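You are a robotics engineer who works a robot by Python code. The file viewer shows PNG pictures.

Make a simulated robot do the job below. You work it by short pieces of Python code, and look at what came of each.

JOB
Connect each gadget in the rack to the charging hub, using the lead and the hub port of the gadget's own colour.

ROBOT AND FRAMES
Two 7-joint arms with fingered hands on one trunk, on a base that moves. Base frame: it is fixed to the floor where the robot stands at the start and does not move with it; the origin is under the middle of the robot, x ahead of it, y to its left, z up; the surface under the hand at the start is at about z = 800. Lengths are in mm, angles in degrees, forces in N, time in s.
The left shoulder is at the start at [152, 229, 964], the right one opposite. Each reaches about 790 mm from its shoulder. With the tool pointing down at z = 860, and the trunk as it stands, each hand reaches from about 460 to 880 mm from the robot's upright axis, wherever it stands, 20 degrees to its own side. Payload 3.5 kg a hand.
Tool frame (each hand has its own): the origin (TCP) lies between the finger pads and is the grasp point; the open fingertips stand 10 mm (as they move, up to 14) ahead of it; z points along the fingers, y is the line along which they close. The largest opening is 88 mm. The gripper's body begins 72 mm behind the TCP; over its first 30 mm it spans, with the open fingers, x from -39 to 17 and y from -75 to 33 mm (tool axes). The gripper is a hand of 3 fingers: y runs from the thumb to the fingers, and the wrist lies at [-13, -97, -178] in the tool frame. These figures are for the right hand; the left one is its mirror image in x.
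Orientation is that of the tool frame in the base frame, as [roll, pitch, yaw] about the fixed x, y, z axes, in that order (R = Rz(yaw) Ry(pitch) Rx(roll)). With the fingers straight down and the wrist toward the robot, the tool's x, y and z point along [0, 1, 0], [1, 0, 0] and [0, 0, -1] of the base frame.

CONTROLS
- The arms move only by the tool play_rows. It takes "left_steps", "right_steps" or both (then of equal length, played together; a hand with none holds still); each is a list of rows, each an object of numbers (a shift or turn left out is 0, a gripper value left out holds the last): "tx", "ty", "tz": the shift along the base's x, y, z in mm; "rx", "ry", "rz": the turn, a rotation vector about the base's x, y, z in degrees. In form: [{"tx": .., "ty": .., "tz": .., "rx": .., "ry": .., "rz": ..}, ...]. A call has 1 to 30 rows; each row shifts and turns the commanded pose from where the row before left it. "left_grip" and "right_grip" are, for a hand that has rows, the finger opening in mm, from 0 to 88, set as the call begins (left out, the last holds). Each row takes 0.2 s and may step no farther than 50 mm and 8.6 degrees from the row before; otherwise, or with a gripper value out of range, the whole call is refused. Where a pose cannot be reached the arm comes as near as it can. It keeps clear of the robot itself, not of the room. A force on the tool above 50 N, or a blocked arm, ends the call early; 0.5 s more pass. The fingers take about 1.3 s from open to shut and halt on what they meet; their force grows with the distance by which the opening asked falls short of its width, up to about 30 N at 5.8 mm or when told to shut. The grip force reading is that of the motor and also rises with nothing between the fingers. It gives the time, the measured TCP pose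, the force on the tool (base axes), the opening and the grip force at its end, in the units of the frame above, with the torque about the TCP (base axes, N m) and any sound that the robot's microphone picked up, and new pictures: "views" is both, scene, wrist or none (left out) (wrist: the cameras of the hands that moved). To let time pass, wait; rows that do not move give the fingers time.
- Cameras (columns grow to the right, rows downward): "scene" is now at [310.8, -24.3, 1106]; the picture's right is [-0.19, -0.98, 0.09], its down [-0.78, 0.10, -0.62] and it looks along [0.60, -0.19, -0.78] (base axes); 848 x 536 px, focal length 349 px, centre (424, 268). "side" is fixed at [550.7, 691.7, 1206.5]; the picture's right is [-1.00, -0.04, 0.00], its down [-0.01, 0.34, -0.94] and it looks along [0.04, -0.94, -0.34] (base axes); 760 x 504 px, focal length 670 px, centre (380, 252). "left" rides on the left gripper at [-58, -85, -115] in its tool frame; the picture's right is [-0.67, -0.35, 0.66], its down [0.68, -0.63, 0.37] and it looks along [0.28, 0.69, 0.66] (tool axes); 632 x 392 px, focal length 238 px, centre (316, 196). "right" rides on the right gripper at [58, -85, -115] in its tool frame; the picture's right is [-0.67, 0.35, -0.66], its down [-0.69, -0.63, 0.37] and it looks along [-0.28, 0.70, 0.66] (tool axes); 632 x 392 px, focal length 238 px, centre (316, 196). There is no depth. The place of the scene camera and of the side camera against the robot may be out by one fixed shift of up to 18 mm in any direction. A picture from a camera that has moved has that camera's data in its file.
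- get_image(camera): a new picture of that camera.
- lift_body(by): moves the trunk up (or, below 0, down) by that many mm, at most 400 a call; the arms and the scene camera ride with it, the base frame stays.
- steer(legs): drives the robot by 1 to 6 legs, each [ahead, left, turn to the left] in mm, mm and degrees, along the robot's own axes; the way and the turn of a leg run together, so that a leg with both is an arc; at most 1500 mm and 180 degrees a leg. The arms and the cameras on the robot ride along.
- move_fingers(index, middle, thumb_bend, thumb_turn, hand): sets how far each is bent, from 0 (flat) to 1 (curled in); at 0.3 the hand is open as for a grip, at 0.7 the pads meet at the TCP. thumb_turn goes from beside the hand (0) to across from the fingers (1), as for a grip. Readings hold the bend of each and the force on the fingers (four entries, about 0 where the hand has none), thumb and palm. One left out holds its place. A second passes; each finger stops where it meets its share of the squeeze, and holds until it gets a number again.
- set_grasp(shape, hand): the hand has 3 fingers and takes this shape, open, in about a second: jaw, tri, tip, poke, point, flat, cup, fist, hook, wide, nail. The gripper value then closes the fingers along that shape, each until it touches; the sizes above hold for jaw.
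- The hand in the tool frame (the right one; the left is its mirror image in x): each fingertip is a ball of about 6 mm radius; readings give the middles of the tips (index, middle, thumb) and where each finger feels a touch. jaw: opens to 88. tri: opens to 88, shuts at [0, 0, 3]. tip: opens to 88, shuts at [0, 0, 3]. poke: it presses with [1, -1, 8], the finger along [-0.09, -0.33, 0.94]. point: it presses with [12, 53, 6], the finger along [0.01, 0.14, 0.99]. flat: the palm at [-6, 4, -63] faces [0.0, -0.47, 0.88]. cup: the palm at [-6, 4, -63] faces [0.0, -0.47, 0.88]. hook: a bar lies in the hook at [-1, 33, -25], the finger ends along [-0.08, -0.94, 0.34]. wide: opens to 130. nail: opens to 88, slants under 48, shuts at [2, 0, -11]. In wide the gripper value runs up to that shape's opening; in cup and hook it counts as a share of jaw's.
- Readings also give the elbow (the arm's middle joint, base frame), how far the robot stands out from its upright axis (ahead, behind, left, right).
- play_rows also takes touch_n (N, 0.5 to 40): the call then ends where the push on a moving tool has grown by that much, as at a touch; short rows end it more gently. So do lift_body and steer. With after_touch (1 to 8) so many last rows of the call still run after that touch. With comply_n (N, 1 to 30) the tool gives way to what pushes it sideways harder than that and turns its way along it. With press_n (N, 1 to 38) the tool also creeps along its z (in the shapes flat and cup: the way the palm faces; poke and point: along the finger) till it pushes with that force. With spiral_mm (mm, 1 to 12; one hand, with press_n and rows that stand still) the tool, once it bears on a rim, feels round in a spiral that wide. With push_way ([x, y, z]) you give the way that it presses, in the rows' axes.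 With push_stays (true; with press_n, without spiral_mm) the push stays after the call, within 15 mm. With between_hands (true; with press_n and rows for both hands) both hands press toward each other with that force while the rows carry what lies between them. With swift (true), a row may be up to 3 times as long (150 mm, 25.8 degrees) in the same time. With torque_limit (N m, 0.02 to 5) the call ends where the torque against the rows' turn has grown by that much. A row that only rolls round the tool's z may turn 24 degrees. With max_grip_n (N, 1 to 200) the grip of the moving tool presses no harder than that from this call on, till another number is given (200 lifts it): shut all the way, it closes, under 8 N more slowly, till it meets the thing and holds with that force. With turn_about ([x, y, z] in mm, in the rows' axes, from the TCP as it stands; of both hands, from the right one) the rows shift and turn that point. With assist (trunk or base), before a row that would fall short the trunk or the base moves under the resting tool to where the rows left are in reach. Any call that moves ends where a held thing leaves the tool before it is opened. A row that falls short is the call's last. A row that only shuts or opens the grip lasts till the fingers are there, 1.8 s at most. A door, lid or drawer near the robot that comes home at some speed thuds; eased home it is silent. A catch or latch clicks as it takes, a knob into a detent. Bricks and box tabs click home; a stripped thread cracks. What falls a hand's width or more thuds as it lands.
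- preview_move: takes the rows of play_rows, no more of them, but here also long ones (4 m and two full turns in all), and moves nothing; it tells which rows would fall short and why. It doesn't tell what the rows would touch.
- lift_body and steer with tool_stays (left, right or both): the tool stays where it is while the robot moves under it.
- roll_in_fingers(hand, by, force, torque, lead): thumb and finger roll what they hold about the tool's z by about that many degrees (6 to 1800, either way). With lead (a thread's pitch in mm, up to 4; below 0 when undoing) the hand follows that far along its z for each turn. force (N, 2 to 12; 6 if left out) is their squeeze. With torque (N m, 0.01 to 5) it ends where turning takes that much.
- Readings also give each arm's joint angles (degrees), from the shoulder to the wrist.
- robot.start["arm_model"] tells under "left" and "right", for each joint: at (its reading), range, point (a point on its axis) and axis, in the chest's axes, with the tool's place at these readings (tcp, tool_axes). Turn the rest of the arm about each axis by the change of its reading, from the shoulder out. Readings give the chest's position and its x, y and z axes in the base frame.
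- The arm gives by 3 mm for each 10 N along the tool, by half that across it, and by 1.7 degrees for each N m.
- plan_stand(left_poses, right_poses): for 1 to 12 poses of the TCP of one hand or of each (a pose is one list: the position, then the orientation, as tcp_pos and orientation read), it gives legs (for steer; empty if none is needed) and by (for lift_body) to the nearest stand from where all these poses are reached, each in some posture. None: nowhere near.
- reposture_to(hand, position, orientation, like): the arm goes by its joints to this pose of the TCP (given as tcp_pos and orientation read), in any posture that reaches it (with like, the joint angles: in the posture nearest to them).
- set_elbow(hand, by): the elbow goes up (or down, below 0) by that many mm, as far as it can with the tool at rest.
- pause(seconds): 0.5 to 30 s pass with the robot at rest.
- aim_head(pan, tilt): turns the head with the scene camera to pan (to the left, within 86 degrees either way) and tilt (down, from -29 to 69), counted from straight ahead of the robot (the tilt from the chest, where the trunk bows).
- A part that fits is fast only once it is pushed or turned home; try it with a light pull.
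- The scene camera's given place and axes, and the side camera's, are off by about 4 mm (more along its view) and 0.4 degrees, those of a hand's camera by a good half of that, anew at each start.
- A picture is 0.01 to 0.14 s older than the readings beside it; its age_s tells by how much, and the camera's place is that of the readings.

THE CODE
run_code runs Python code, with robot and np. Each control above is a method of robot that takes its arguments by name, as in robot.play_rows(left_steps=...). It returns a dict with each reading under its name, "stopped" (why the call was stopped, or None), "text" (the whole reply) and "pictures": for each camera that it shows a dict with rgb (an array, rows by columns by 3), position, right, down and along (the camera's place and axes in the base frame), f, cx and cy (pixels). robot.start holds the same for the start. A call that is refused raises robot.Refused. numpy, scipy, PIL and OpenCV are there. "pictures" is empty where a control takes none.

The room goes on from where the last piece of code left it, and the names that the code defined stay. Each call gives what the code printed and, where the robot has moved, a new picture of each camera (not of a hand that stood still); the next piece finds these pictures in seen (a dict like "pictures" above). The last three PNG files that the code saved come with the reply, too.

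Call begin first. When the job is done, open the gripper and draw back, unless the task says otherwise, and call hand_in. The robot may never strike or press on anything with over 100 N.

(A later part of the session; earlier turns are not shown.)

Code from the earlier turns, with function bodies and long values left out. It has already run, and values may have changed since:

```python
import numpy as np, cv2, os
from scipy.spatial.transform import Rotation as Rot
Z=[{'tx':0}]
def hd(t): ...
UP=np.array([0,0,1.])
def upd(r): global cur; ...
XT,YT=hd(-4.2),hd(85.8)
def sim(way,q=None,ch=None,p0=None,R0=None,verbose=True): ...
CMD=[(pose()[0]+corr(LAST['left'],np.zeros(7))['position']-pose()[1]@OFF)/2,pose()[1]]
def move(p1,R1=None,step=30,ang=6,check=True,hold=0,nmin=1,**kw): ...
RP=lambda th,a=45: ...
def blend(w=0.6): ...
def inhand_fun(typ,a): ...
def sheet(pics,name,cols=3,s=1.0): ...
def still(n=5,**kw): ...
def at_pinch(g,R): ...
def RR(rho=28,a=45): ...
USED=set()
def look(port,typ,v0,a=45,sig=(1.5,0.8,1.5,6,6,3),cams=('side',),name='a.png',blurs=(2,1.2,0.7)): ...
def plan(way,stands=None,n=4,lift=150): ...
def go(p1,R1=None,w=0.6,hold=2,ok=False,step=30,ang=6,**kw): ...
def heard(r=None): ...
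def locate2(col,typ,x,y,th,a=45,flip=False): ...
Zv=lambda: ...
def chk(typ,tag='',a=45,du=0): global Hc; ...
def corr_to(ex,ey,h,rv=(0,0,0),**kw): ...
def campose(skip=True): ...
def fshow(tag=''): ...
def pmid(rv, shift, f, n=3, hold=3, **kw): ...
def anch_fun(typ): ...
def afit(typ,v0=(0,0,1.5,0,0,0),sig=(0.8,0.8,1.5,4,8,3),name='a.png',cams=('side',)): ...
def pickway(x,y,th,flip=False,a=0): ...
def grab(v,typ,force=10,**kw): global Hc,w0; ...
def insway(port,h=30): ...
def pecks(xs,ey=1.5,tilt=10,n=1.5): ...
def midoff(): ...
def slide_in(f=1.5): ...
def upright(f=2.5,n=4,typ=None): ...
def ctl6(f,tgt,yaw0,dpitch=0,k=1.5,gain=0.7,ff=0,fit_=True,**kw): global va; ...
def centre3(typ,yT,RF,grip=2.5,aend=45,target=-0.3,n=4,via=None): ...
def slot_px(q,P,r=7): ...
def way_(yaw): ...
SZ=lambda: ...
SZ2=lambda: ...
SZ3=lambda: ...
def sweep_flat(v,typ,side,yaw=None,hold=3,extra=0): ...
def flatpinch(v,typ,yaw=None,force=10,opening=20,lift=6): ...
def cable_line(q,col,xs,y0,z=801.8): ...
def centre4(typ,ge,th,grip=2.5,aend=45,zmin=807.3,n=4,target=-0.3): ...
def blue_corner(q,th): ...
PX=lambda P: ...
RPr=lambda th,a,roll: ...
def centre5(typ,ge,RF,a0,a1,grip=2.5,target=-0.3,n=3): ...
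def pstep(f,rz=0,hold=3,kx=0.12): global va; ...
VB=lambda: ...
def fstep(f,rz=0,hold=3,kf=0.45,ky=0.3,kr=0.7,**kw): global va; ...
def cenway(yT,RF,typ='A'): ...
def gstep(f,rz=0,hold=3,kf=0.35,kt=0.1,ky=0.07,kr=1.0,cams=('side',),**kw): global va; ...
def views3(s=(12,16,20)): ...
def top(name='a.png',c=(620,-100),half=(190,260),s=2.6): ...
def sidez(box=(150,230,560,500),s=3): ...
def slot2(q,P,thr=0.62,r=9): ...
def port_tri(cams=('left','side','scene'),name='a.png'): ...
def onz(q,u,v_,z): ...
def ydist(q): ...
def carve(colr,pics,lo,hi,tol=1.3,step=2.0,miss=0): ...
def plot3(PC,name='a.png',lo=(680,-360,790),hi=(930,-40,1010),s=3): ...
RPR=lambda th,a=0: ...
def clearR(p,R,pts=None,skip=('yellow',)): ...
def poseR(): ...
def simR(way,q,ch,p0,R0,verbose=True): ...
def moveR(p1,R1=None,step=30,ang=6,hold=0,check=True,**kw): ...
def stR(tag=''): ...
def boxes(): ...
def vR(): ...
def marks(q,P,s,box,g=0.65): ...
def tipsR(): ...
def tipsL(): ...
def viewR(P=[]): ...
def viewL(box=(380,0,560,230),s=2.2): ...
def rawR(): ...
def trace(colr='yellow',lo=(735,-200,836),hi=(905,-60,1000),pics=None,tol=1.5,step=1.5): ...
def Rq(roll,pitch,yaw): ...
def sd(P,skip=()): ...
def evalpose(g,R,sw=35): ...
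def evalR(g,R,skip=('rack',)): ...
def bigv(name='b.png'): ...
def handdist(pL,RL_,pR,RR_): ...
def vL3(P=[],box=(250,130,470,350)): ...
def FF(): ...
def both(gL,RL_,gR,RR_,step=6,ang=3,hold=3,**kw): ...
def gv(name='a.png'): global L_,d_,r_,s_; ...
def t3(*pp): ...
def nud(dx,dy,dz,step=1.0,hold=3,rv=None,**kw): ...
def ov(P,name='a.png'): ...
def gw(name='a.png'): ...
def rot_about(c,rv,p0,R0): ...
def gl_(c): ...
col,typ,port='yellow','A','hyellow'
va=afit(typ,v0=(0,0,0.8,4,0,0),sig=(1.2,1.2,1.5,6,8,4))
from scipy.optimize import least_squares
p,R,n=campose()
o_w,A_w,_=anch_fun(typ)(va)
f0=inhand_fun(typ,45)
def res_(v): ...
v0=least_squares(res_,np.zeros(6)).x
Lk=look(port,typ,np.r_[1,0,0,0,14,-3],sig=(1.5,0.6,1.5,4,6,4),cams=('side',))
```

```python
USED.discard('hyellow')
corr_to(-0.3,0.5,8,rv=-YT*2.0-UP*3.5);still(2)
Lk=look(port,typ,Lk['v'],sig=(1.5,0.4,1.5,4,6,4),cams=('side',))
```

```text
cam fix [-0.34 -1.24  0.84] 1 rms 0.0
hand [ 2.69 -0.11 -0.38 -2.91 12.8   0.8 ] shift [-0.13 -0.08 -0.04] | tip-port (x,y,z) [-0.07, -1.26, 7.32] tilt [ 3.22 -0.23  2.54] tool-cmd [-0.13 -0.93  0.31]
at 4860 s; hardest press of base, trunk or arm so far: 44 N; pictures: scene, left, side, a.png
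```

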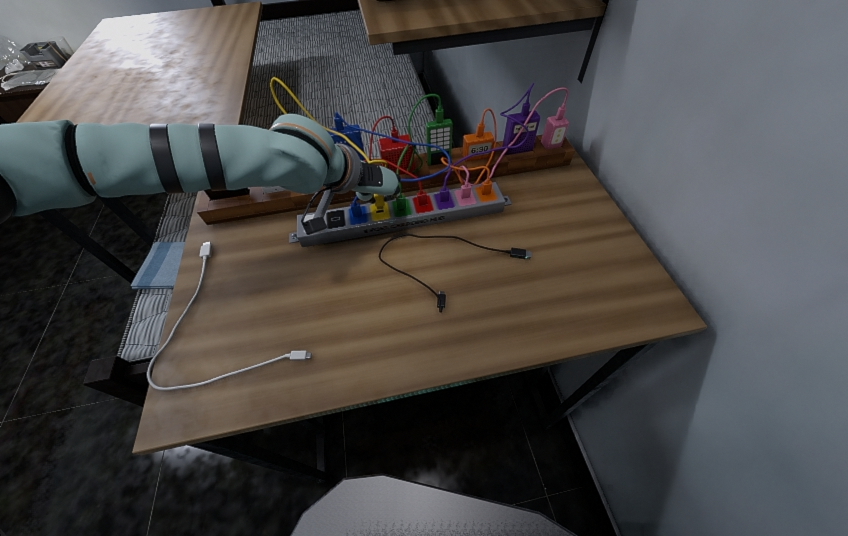

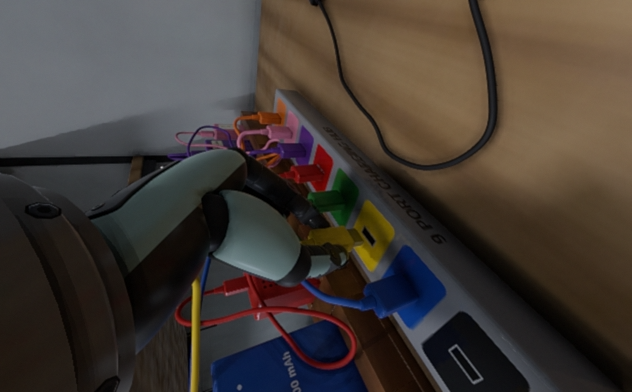

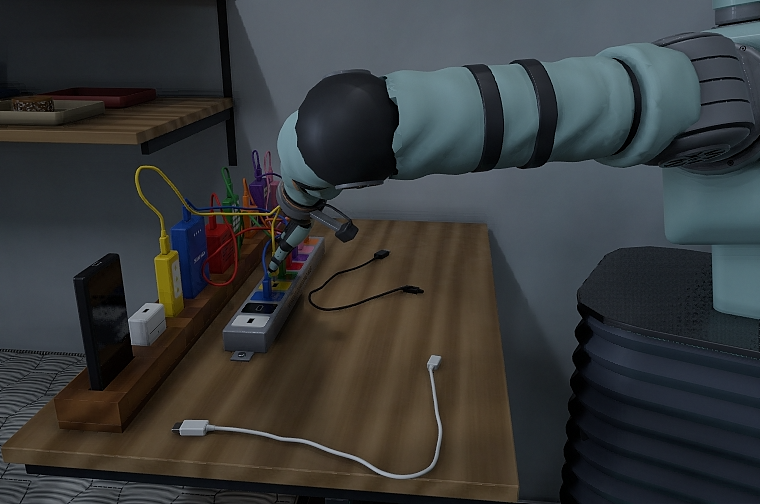

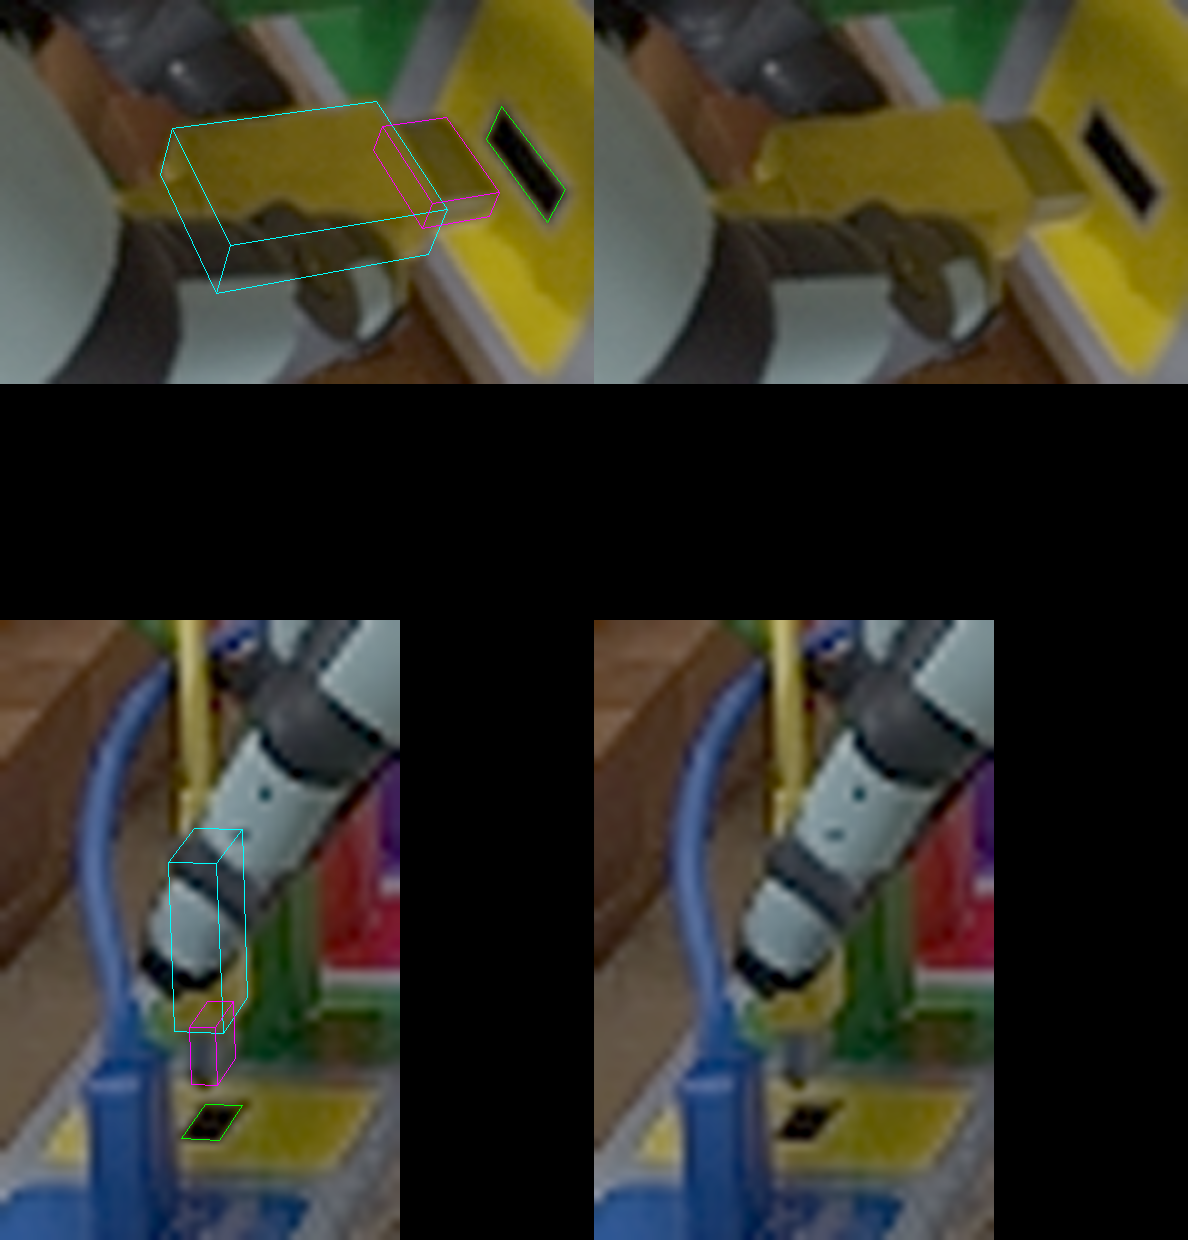

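```python
VREF=Lk['v'].copy();corr_to(0.3,1.5,4,rv=XT*(9-Lk['ang'][0])-UP*1.5)
ims=[];ok=pecks([0.3,-0.3,0.9,-0.9,1.5]);print(ok)
if ok:
    MO=midoff();print(MO);slide_in();upright();va=afit(typ)
sheet(ims[-12:],'b.png',4)
```

```text
peck 0.3 air [0.4 1.2 3.1] down [ 0.5  0.6 -1.6] corner -2.6 F [-0.2 -0.   0.1]
True
[-0.95  0.12 23.5 ]
slide e [ 0.1  0.6 -2.1] F [0.4 1.3 1.3]
up depth 2.7 mid [-1.1 -3.  20.8] line y-1 r9 gz 21.3 F [-0.4  1.1  2.1] hand [ 5. 13.  1.] ff 10.2  
up depth 3.5 mid [-0.9 -1.6 20. ] line y-4 r6 gz 20.5 F [-0.3  0.8  2.1] hand [ 3. 13. -2.] ff 10.5  
up depth 3.5 mid [-2.1  0.1 20. ] line y-4 r3 gz 21.0 F [0.2 0.6 2.8] hand [ 3. 13. -5.] ff 10.5  
up depth 3.1 mid [-0.6  0.6 20.4] line y-1 r2 gz 21.3 F [-0.3  0.6  2.4] hand [ 2. 13. -2.] ff 10.8  
afit port [-0.9  1.3] depth 1.2 tilt [-0.1  1.2  0.1] sd [0.3 0.3 0.3 1.3 1.3 1.1]
at 4872 s; hardest press of base, trunk or arm so far: 44 N; pictures: scene, left, side, a.png, b.png
```

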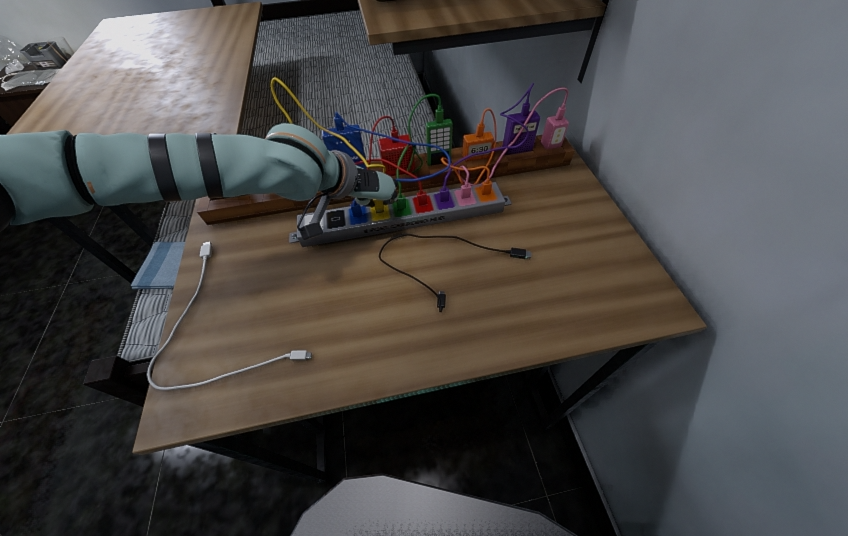

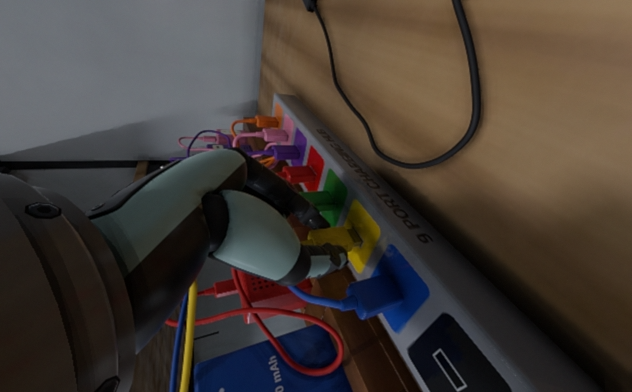

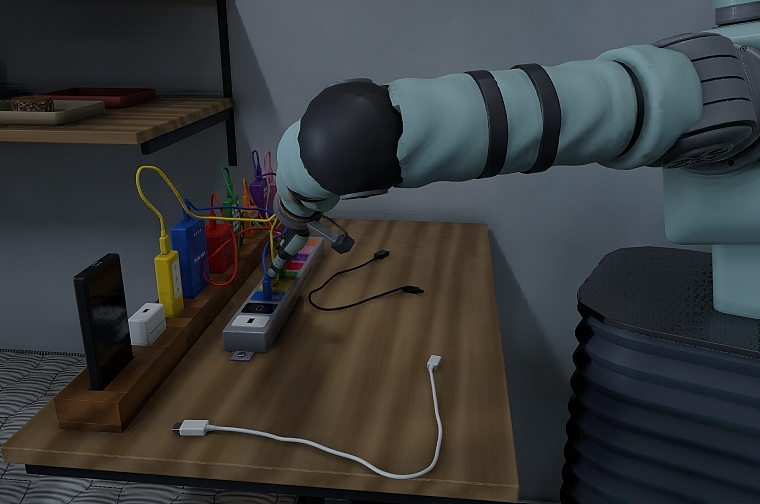

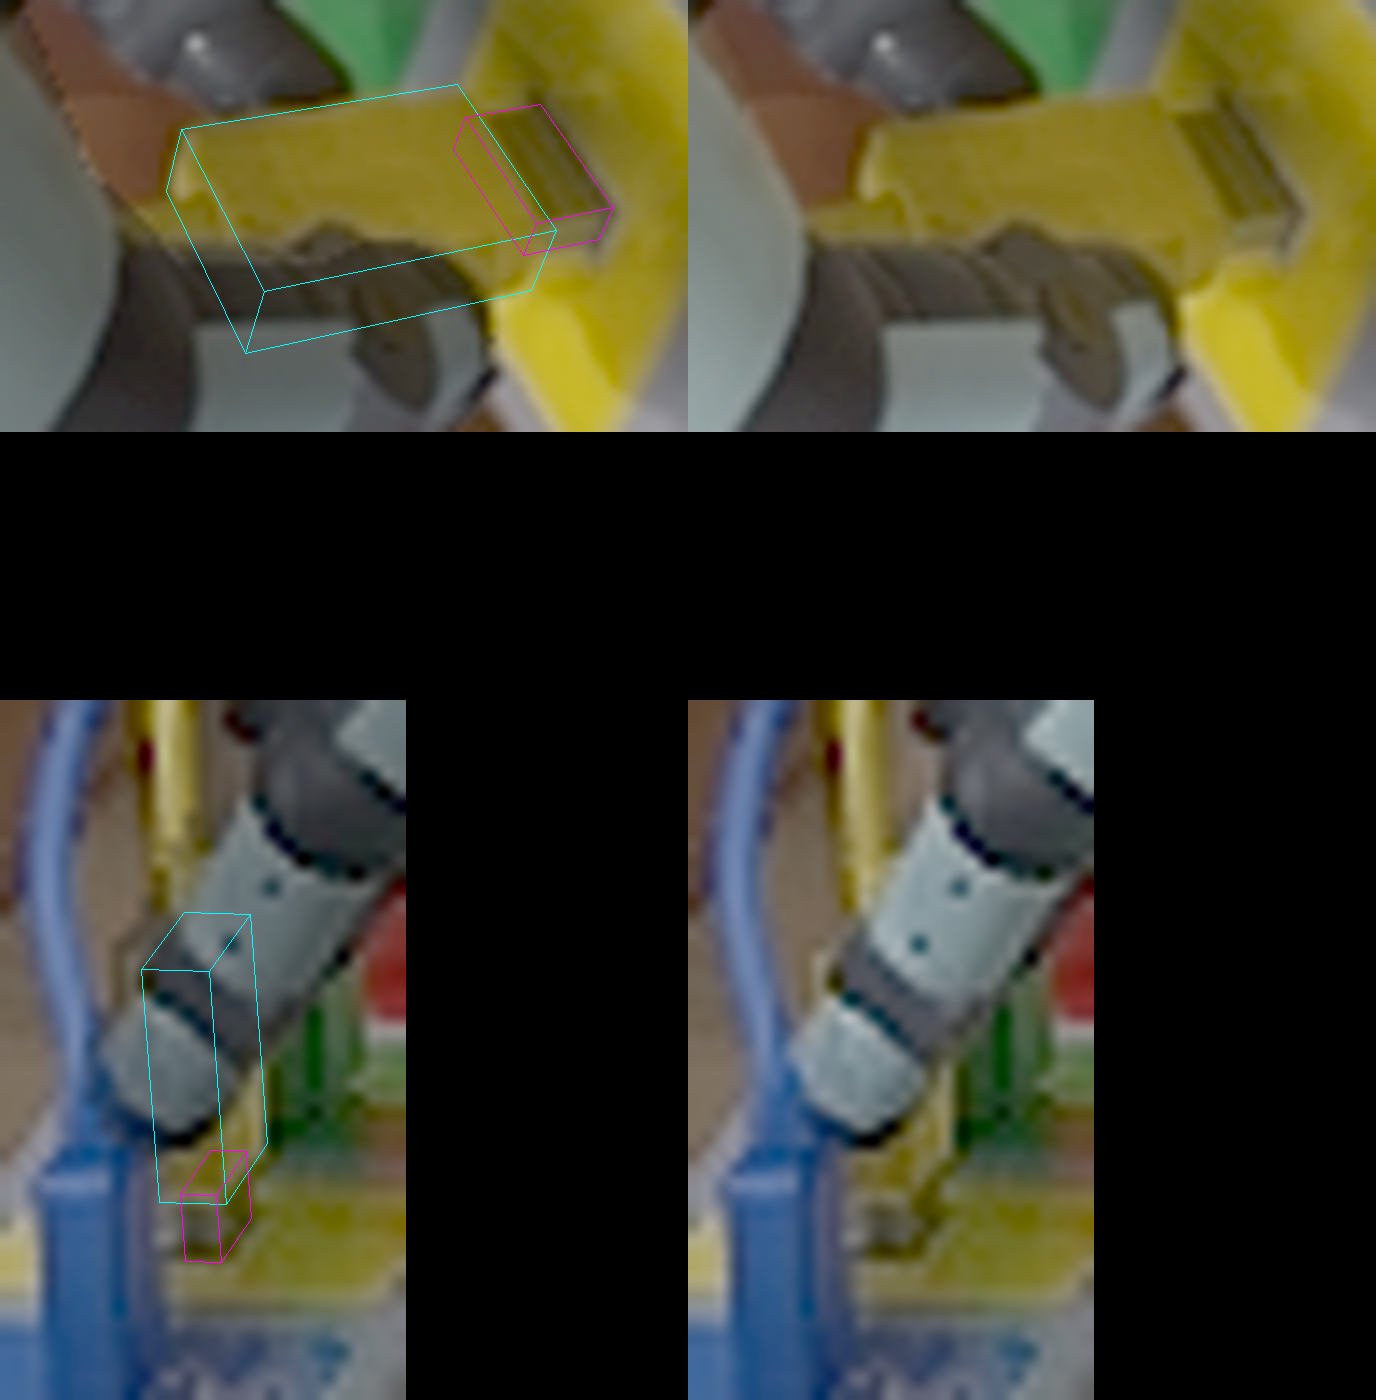

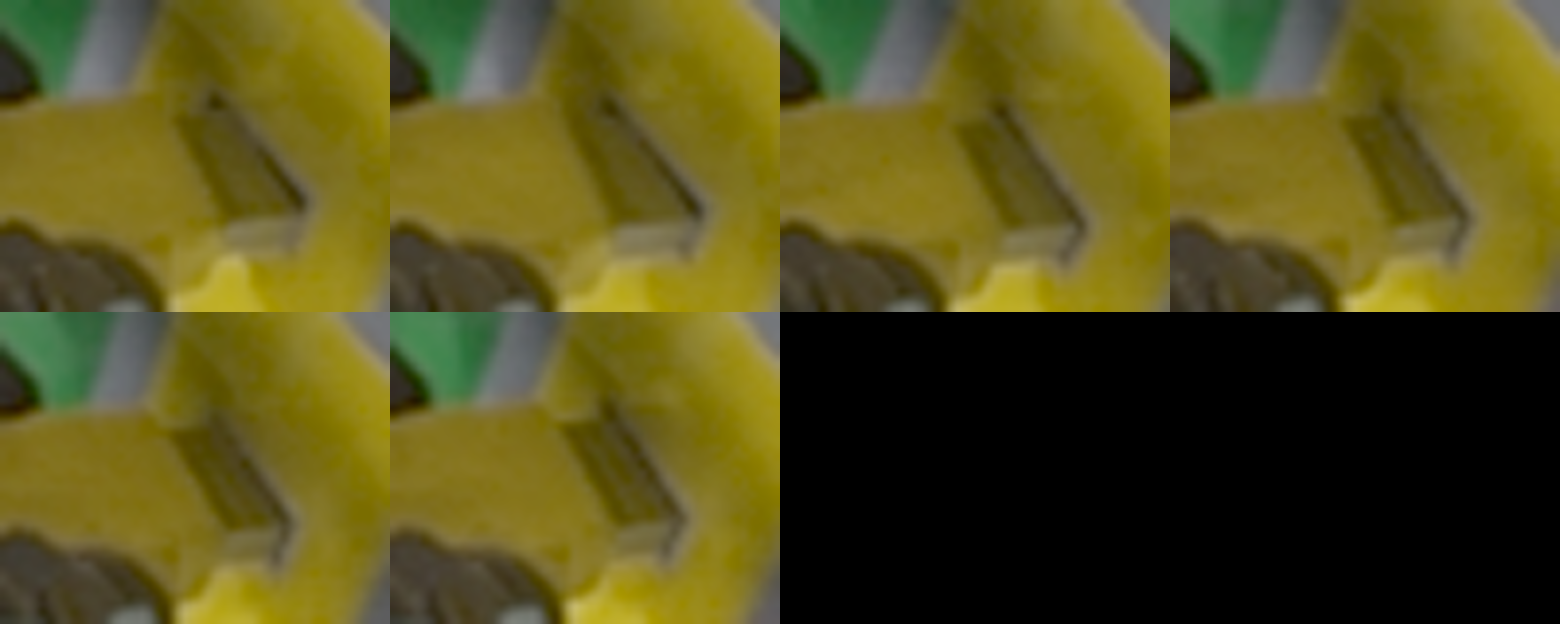

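```python
tgt=np.array([-0.6,0.2]);yaw0=0.;ims=[]
snapped=ctl6(3.2,tgt,yaw0,dpitch=2.5,k=1.2,gain=0.5,fit_=False)
for f_ in (5,7,9,10.5,11.5,12.5,13):
    if snapped: break
    snapped=ctl6(f_,tgt,yaw0,fit_=False,k=1,gain=0.5)
print(snapped);sheet(views3(),'b.png',3)
```

```text
f3.2 mid [-1.4  0.  20.1] line y-4 r3 gz 20.9 F [0.2 0.1 3.3] hand [ 2. 15. -1.] ff 11.1  
f5.0 mid [-0.8  0.2 19.7] line y-2 r3 gz 20.5 F [-0.  -0.   4.2] hand [ 2. 15.  1.] ff 11.3  
f7.0 mid [ 0.7 -0.4 18.1] line y-1 r3 gz 18.9 F [-0.2  0.3  5.8] hand [ 2. 15.  2.] ff 11.3  
f9.0 mid [-0.2 -0.2 16.9] line y4 r2 gz 17.5 F [-0.2  1.   8.2] hand [ 2. 15.  2.] ff 11.4  
f10.5 mid [-0.4 -0.3 18.1] line y1 r5 gz 18.1 F [-0.6  0.2  9.6] hand [ 3. 15.  0.] ff 12.0  
f11.5 mid [ 0.5 -0.4 15.8] line y0 r5 gz 15.9 F [-0.9  0.3  9.9] hand [ 3. 15. -0.] ff 11.6  
f12.5 mid [-0.6  0.6 12.1] line y0 r5 gz 12.1 F [-0.2 -0.  11.1] hand [ 3. 15. -0.] ff 11.5  ['heard: snap']
True
at 4882 s; hardest press of base, trunk or arm so far: 44 N; pictures: scene, left, side, b.png
```

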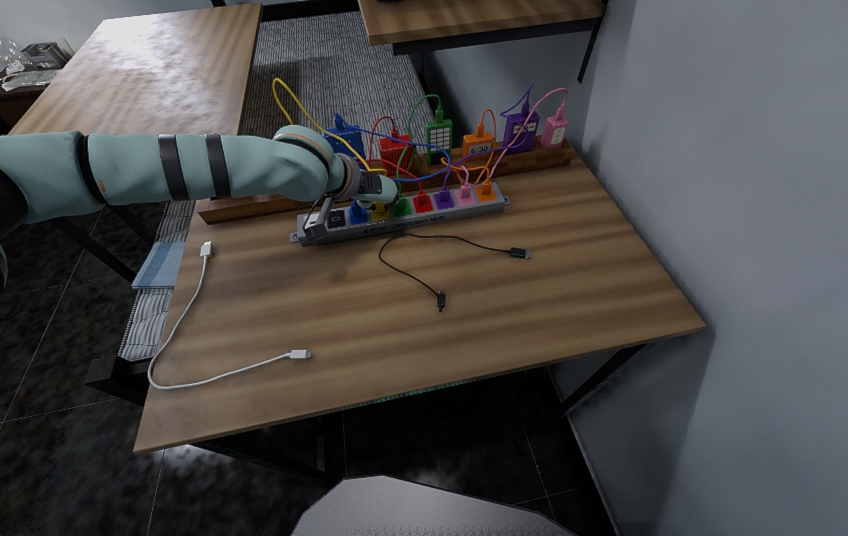

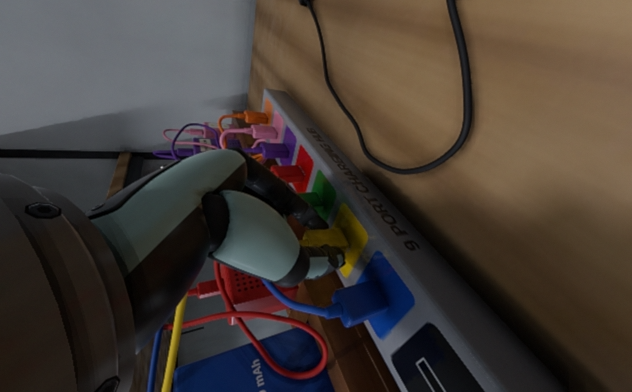

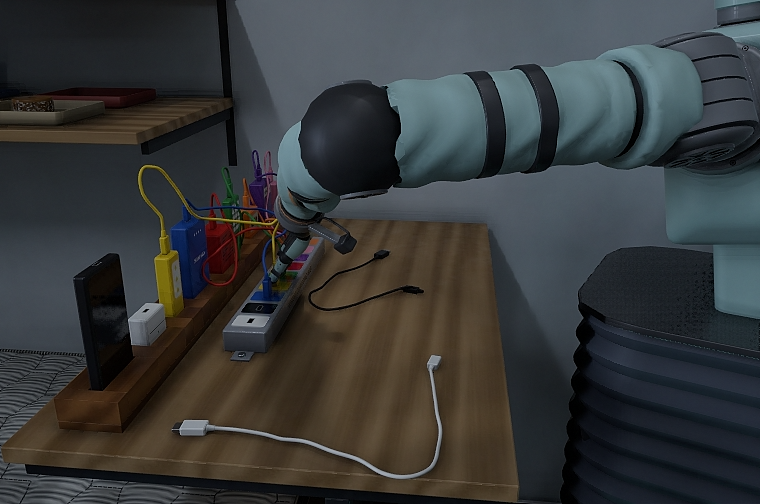

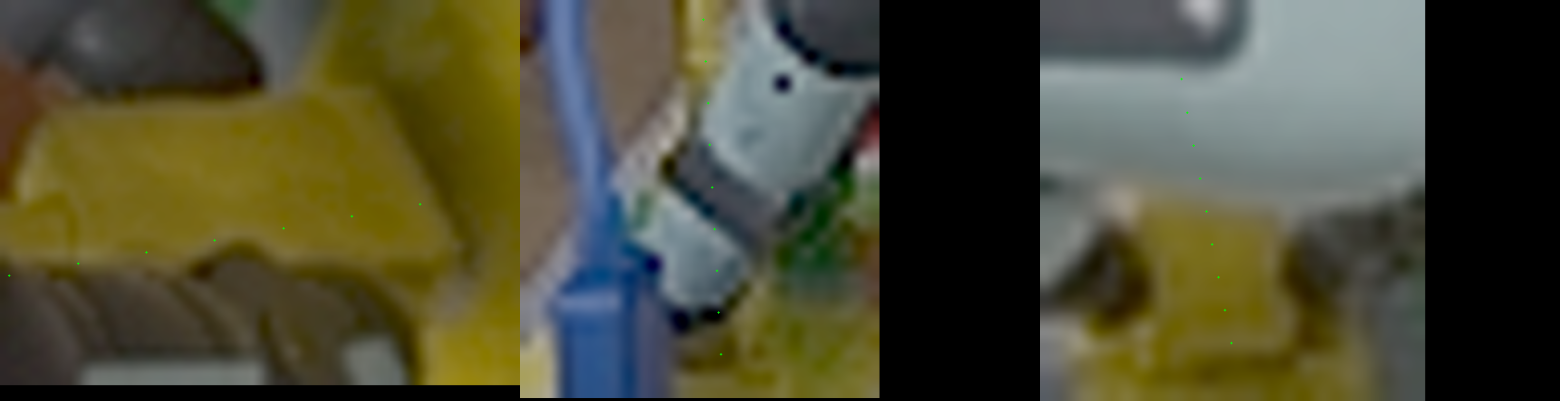

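```python
pmid([0,0,0],[0,0,0],13,n=1,hold=4);fshow('home')
pmid([0,0,0],[0,0,0],4,n=1,hold=4)
r=upd(robot.play_rows(left_steps=Z*6,press_n=1.5,push_way=[0,0,-1],views='wrist'));blend(1.0)
still(6,left_grip=26,max_grip_n=200);blend(0.8);USED.add(port)
go(CMD[0]-XT*12+UP*6,step=2,touch_n=1.5);go(CMD[0]-XT*22+UP*22,step=4,touch_n=1.5);print(heard())
va=afit(typ,v0=(0,0,8.3,0,0,0),name=None);v1=views3()
go(CMD[0]-XT*35+UP*35,step=8,touch_n=2)
sheet(v1,'b.png',3);gw()
```

```text
home mid [-0.4  0.7 11.6] line y0 r5 gz 11.6 F [-0.8  0.9 12.5] hand [ 3. 15. -0.] ff 11.3  
[]
afit port [-0.3  0.7] depth 8.3 tilt [ 2.6 -1.2  0.8] sd [0.3 0.2 1.5 0.5 0.7 1. ]
at 4895 s; hardest press of base, trunk or arm so far: 44 N; pictures: scene, left, side, b.png, a.png
```

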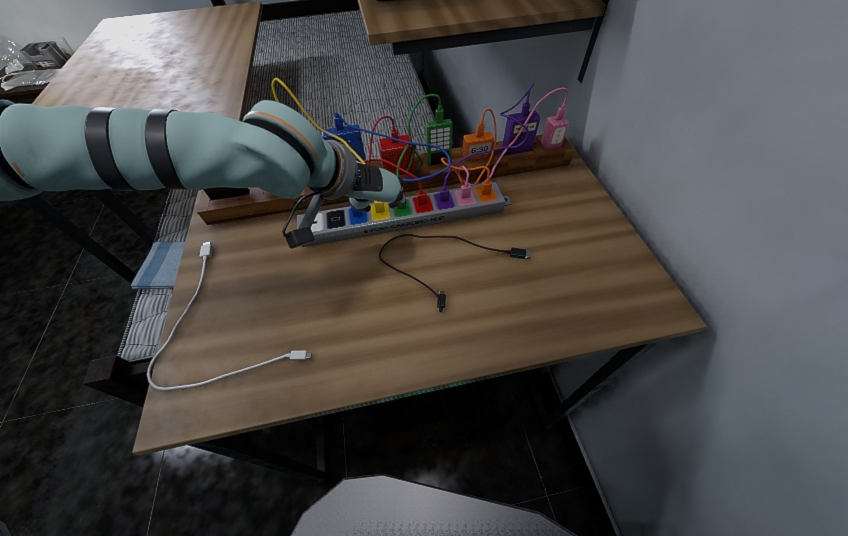

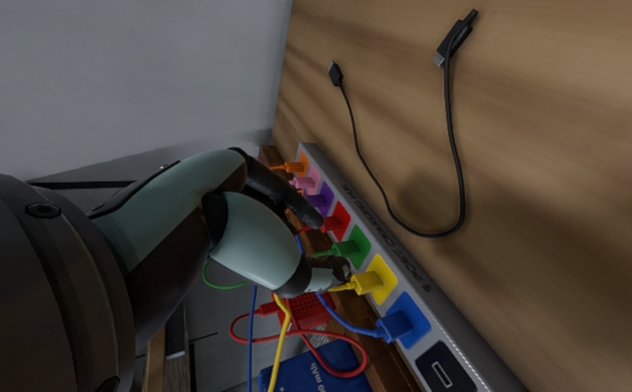

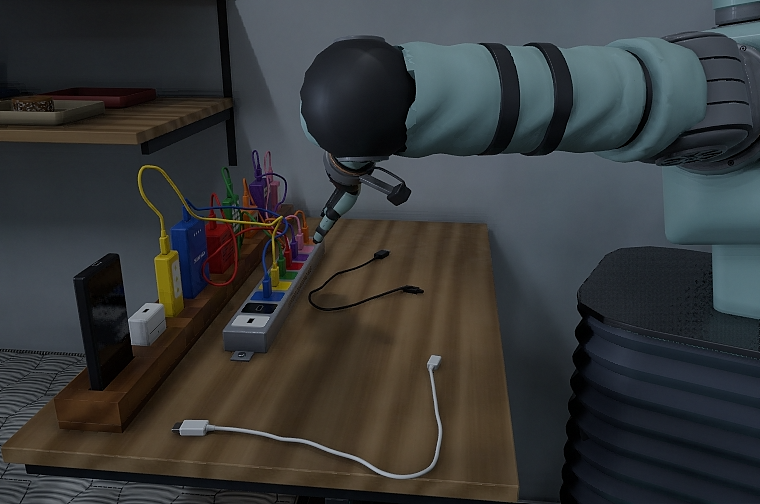

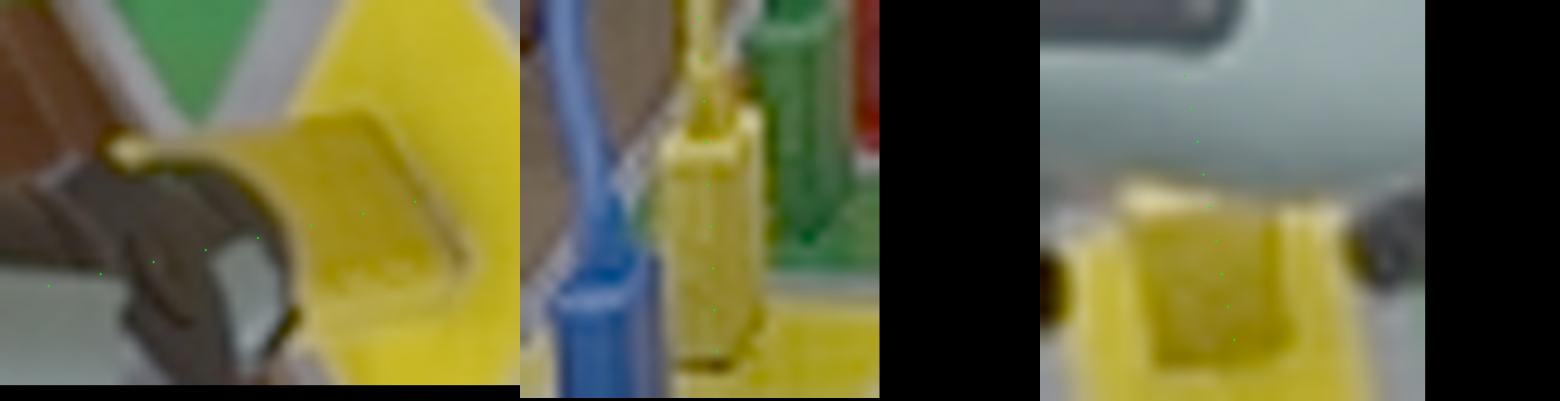

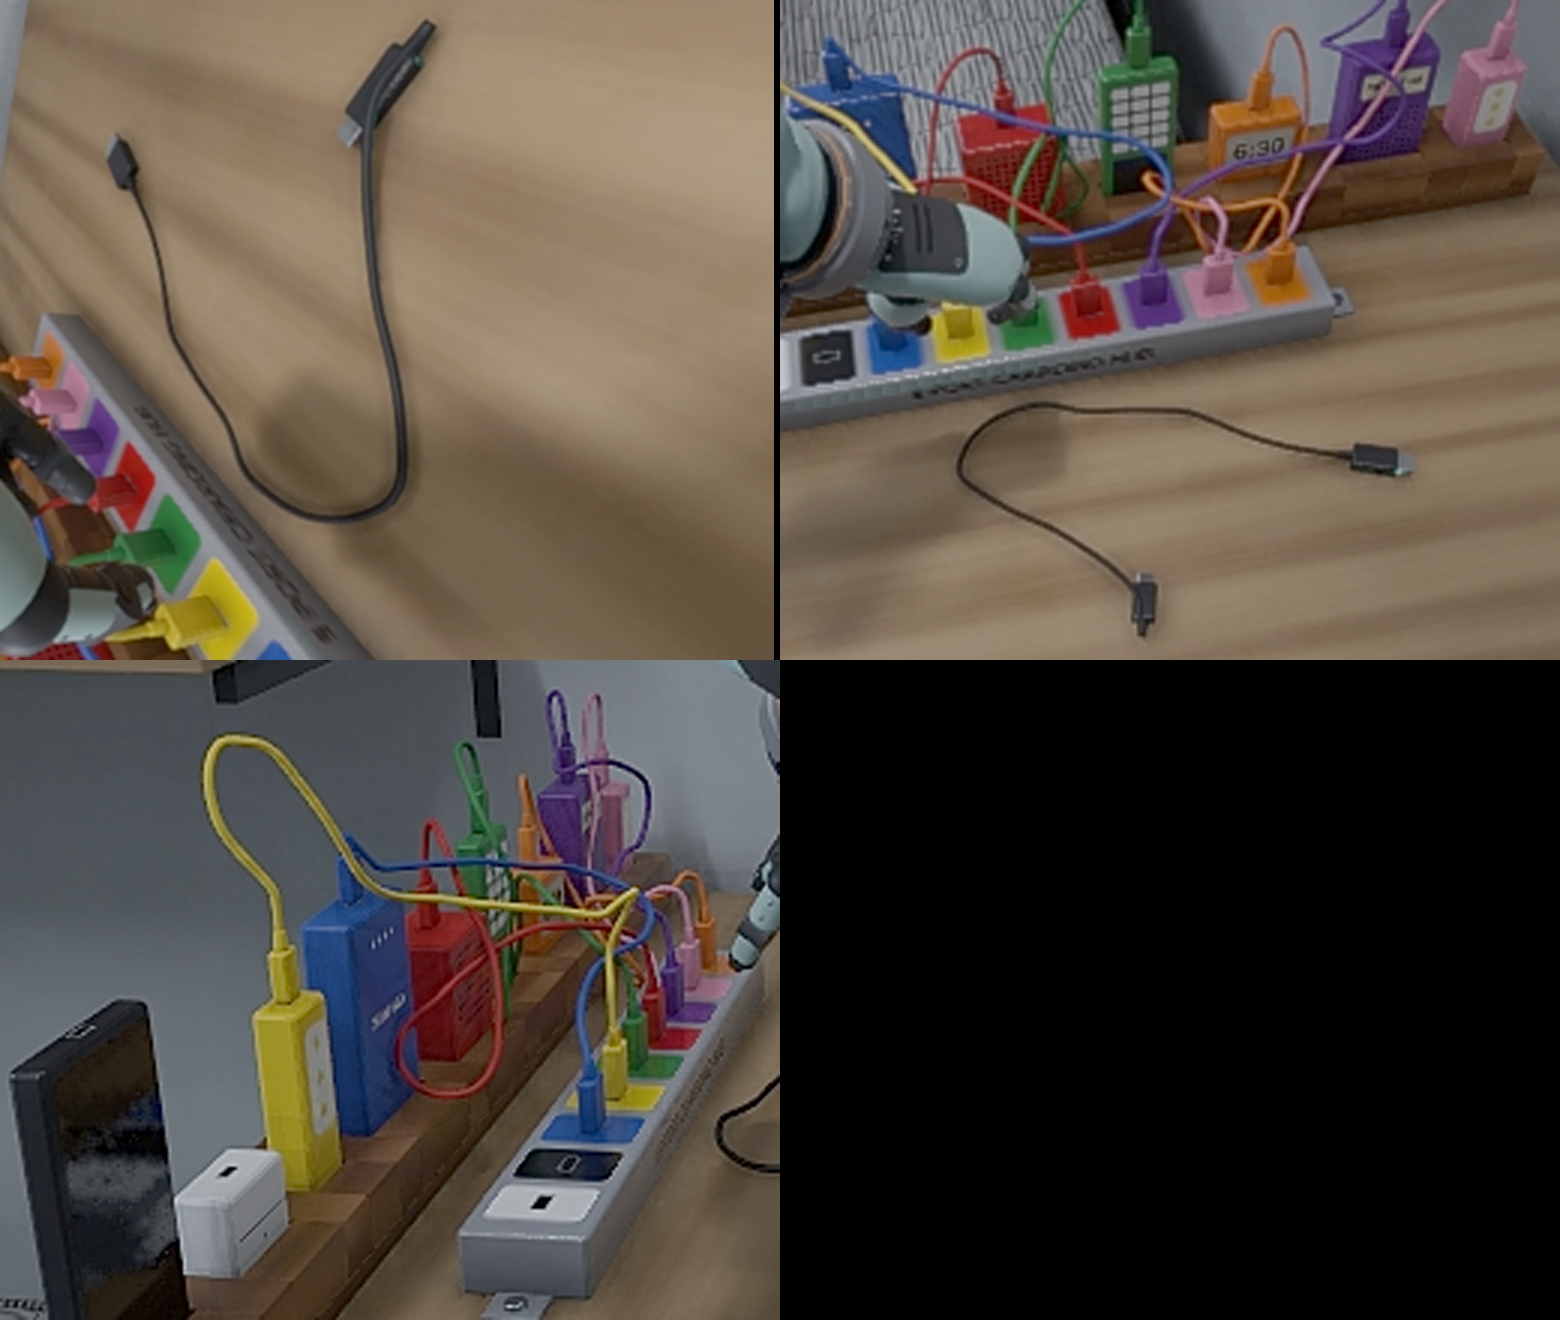

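```python
col,typ,port='black','A','hblack'
print('pick');plan(pickway(577,-421,245),stands=['here'])
for yT in (-60,-130,-200):
    print('cen',yT);plan(cenway(yT,RR),stands=['here'])
print('ins');plan(insway(port,40),stands=['here'])
R=RP(245,0);g=np.array([577,-421,807.5])-hd(245)*12
way=[at_pinch([620,-260,960],RP(215,0)),at_pinch([590,-390,900],R),at_pinch(g+[0,0,48],R),at_pinch(g,R)]
sim(way);print(cur['left_joint angles'],cur['left_tcp_pos'])
```

```text
pick
   (42, 'here', array([ 87.,  21., -75.,  83.,  72., -98., 116.]), array([ 83.,  19., -78.,  79.,  65., -92., 115.]))
cen -60
   (24, 'here', array([  36.,   54.,  -45.,  123.,   25., -108.,  119.]), array([ 18.,  67., -38., 114., -26., -36., 148.]))
cen -130
   (19, 'here', array([  41.,   39.,  -45.,  114.,   22., -113.,  115.]), array([ 28.,  58., -44., 112., -16., -44., 138.]))
cen -200
   (20, 'here', array([  69.,   40.,  -75.,  104.,  142.,  120., -118.]), array([ 41.,  51., -56., 107., 139.,  54., -65.]))
ins
   (43, 'here', array([ 42.,  75., -45., 115.,  48., -41.,  -3.]), array([ 47.,  75., -51., 107.,  70., -34.,  -6.]))
   [ 620. -260.  963.] q [ 91.  62. -73. 114.  86. -72.  73.] err 0.3 elb [ 593.  113. 1157.] (95.4, 'hub', 'h12')
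   [ 590. -390.  903.] q [ 98.  28. -83.  89.  81. -93. 119.] err 0.3 elb [ 570.  -62. 1131.] (95.4, 'hub', 'h12')
   [ 582.07 -410.12  858.5 ] q [ 94.  22. -85.  83.  76. -90. 119.] err 0.3 elb [ 557.  -84. 1102.] (61.5, 'table', 'h12')
   [ 582.07 -410.12  810.5 ] q [ 90.  19. -88.  78.  69. -85. 118.] err 0.3 elb [ 550.  -88. 1073.] (13.5, 'table', 'h12')
[80.3, 73.4, -76.0, 120.8, 67.9, -51.9, 17.7] [658.9, -198.2, 909.9]
at 4895 s; hardest press of base, trunk or arm so far: 44 N; pictures: none, as the robot has not moved
```

```python
go(*at_pinch([620,-260,955],RP(215,0)),touch_n=5);go(*at_pinch([600,-370,900],RP(245,0)),touch_n=5)
v,ims=locate2(col,typ,577,-421,245,a=0);print(v.round(1));sheet(ims,'a.png',3)
```

```text
detect 0.88 [ 576.7 -421.9] 240
fit6 [ 577.22 -422.62  803.99  240.69   -1.91   -1.73] sd [0.17 0.1  0.35 0.32 0.49 0.63] shifts [ 0.64 -0.54  1.27  0.84  1.41 -0.24]
[ 577.2 -422.6  804.   240.7   -1.9   -1.7]
at 4907 s; hardest press of base, trunk or arm so far: 44 N; pictures: scene, left, side, a.png
```

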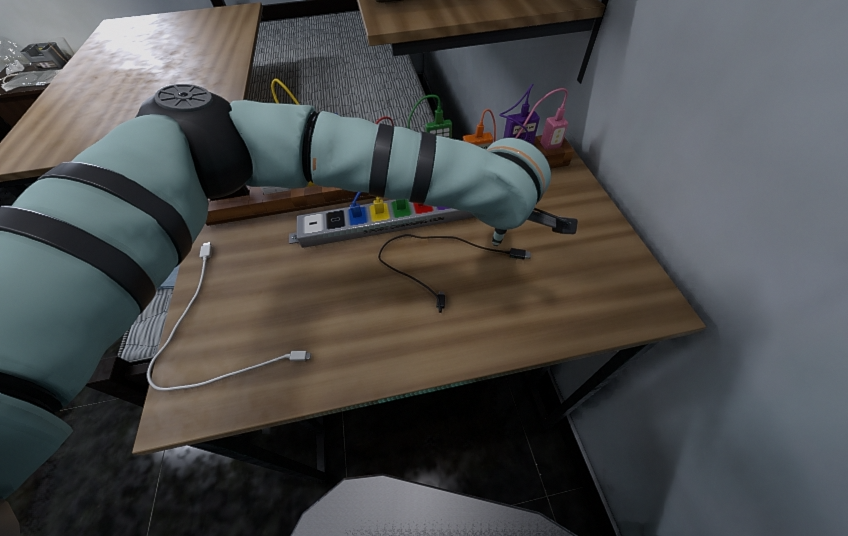

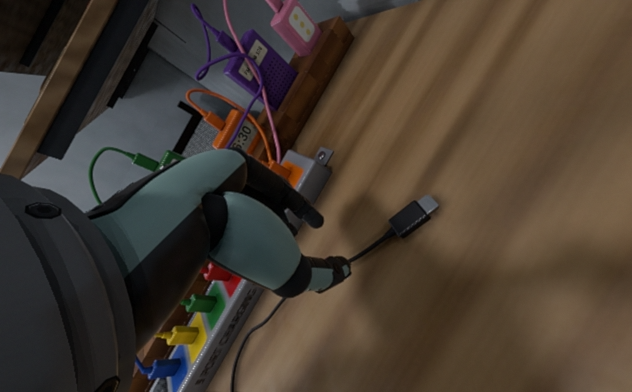

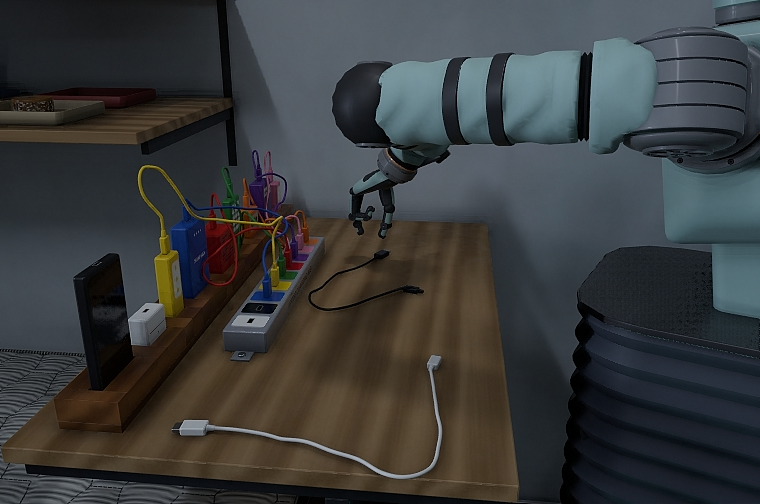

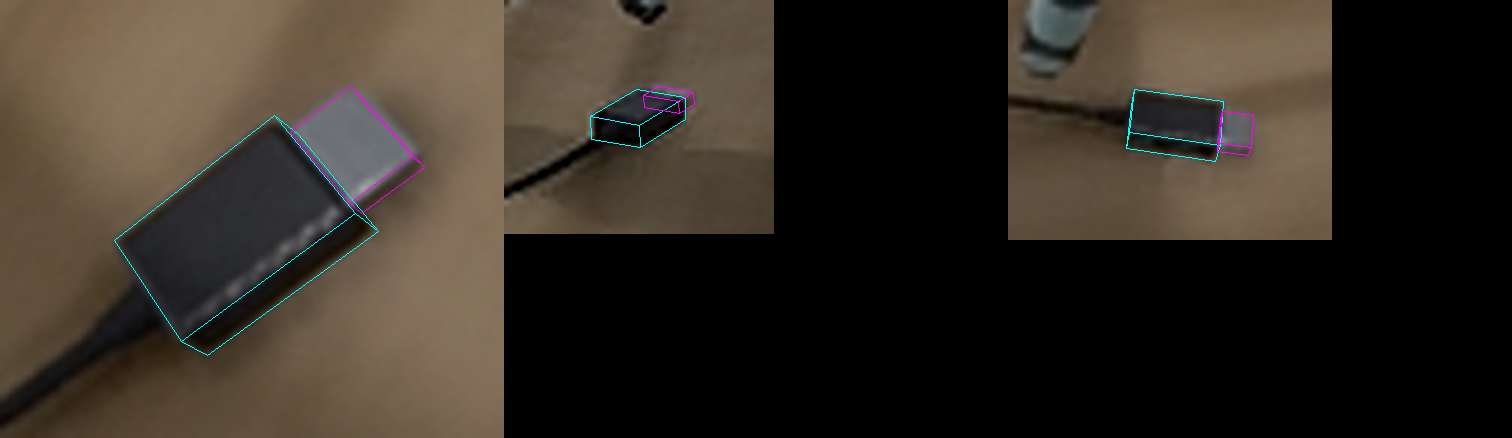

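```python
grab(v,'A',force=10,opening=23);chk(typ,'held',0)
R=CMD[1]
go(*at_pinch([600,-380,850],RP(243,0)),step=10);chk(typ,'up',0)
sheet([Zv()],'a.png',1)
```

```text
down: pinch z 807.5 [0.34, -0.13, 2.01] [0.0, 0.0, 0.1, 0.1, 3.2, 0.0]
shut t 4918.6 ff 12.3 10.1 gf 10.3 w 12.4 tips [-1.1, 13.4, 2.8] [-0.2, -11.6, 1.8] bend [0.63, 1.0, 0.65, 1.0]
lifted t 4920.0 ff 9.4 9.5 gf 10.1 w 12.1 tips [-0.6, 12.9, 4.2] [-1.0, -11.1, 2.0] bend [0.63, 1.0, 0.65, 1.0]
hand [ 3.2  1.  -2.8 -1.8 -4.5 -0. ] [[-1.0, 11.7, 2.9], [6.4, -1.0, -48.6], [-2.3, -13.0, 1.7]]
held t 4920.6 ff 9.3 gf 10.4 w 12.1 hand [ 3.3  1.1 -2.9 -2.1 -3.8  0.7] tips [-1.0, 11.7, 2.9] [-2.3, -13.0, 1.7]
up t 4922.1 ff 10.0 gf 9.9 w 12.2 hand [ 3.   1.3 -2.6 -9.3 -0.2  1. ] tips [-0.8, 13.2, 3.0] [-0.6, -12.0, 1.6]
at 4922 s; hardest press of base, trunk or arm so far: 44 N; pictures: scene, left, side, a.png
```

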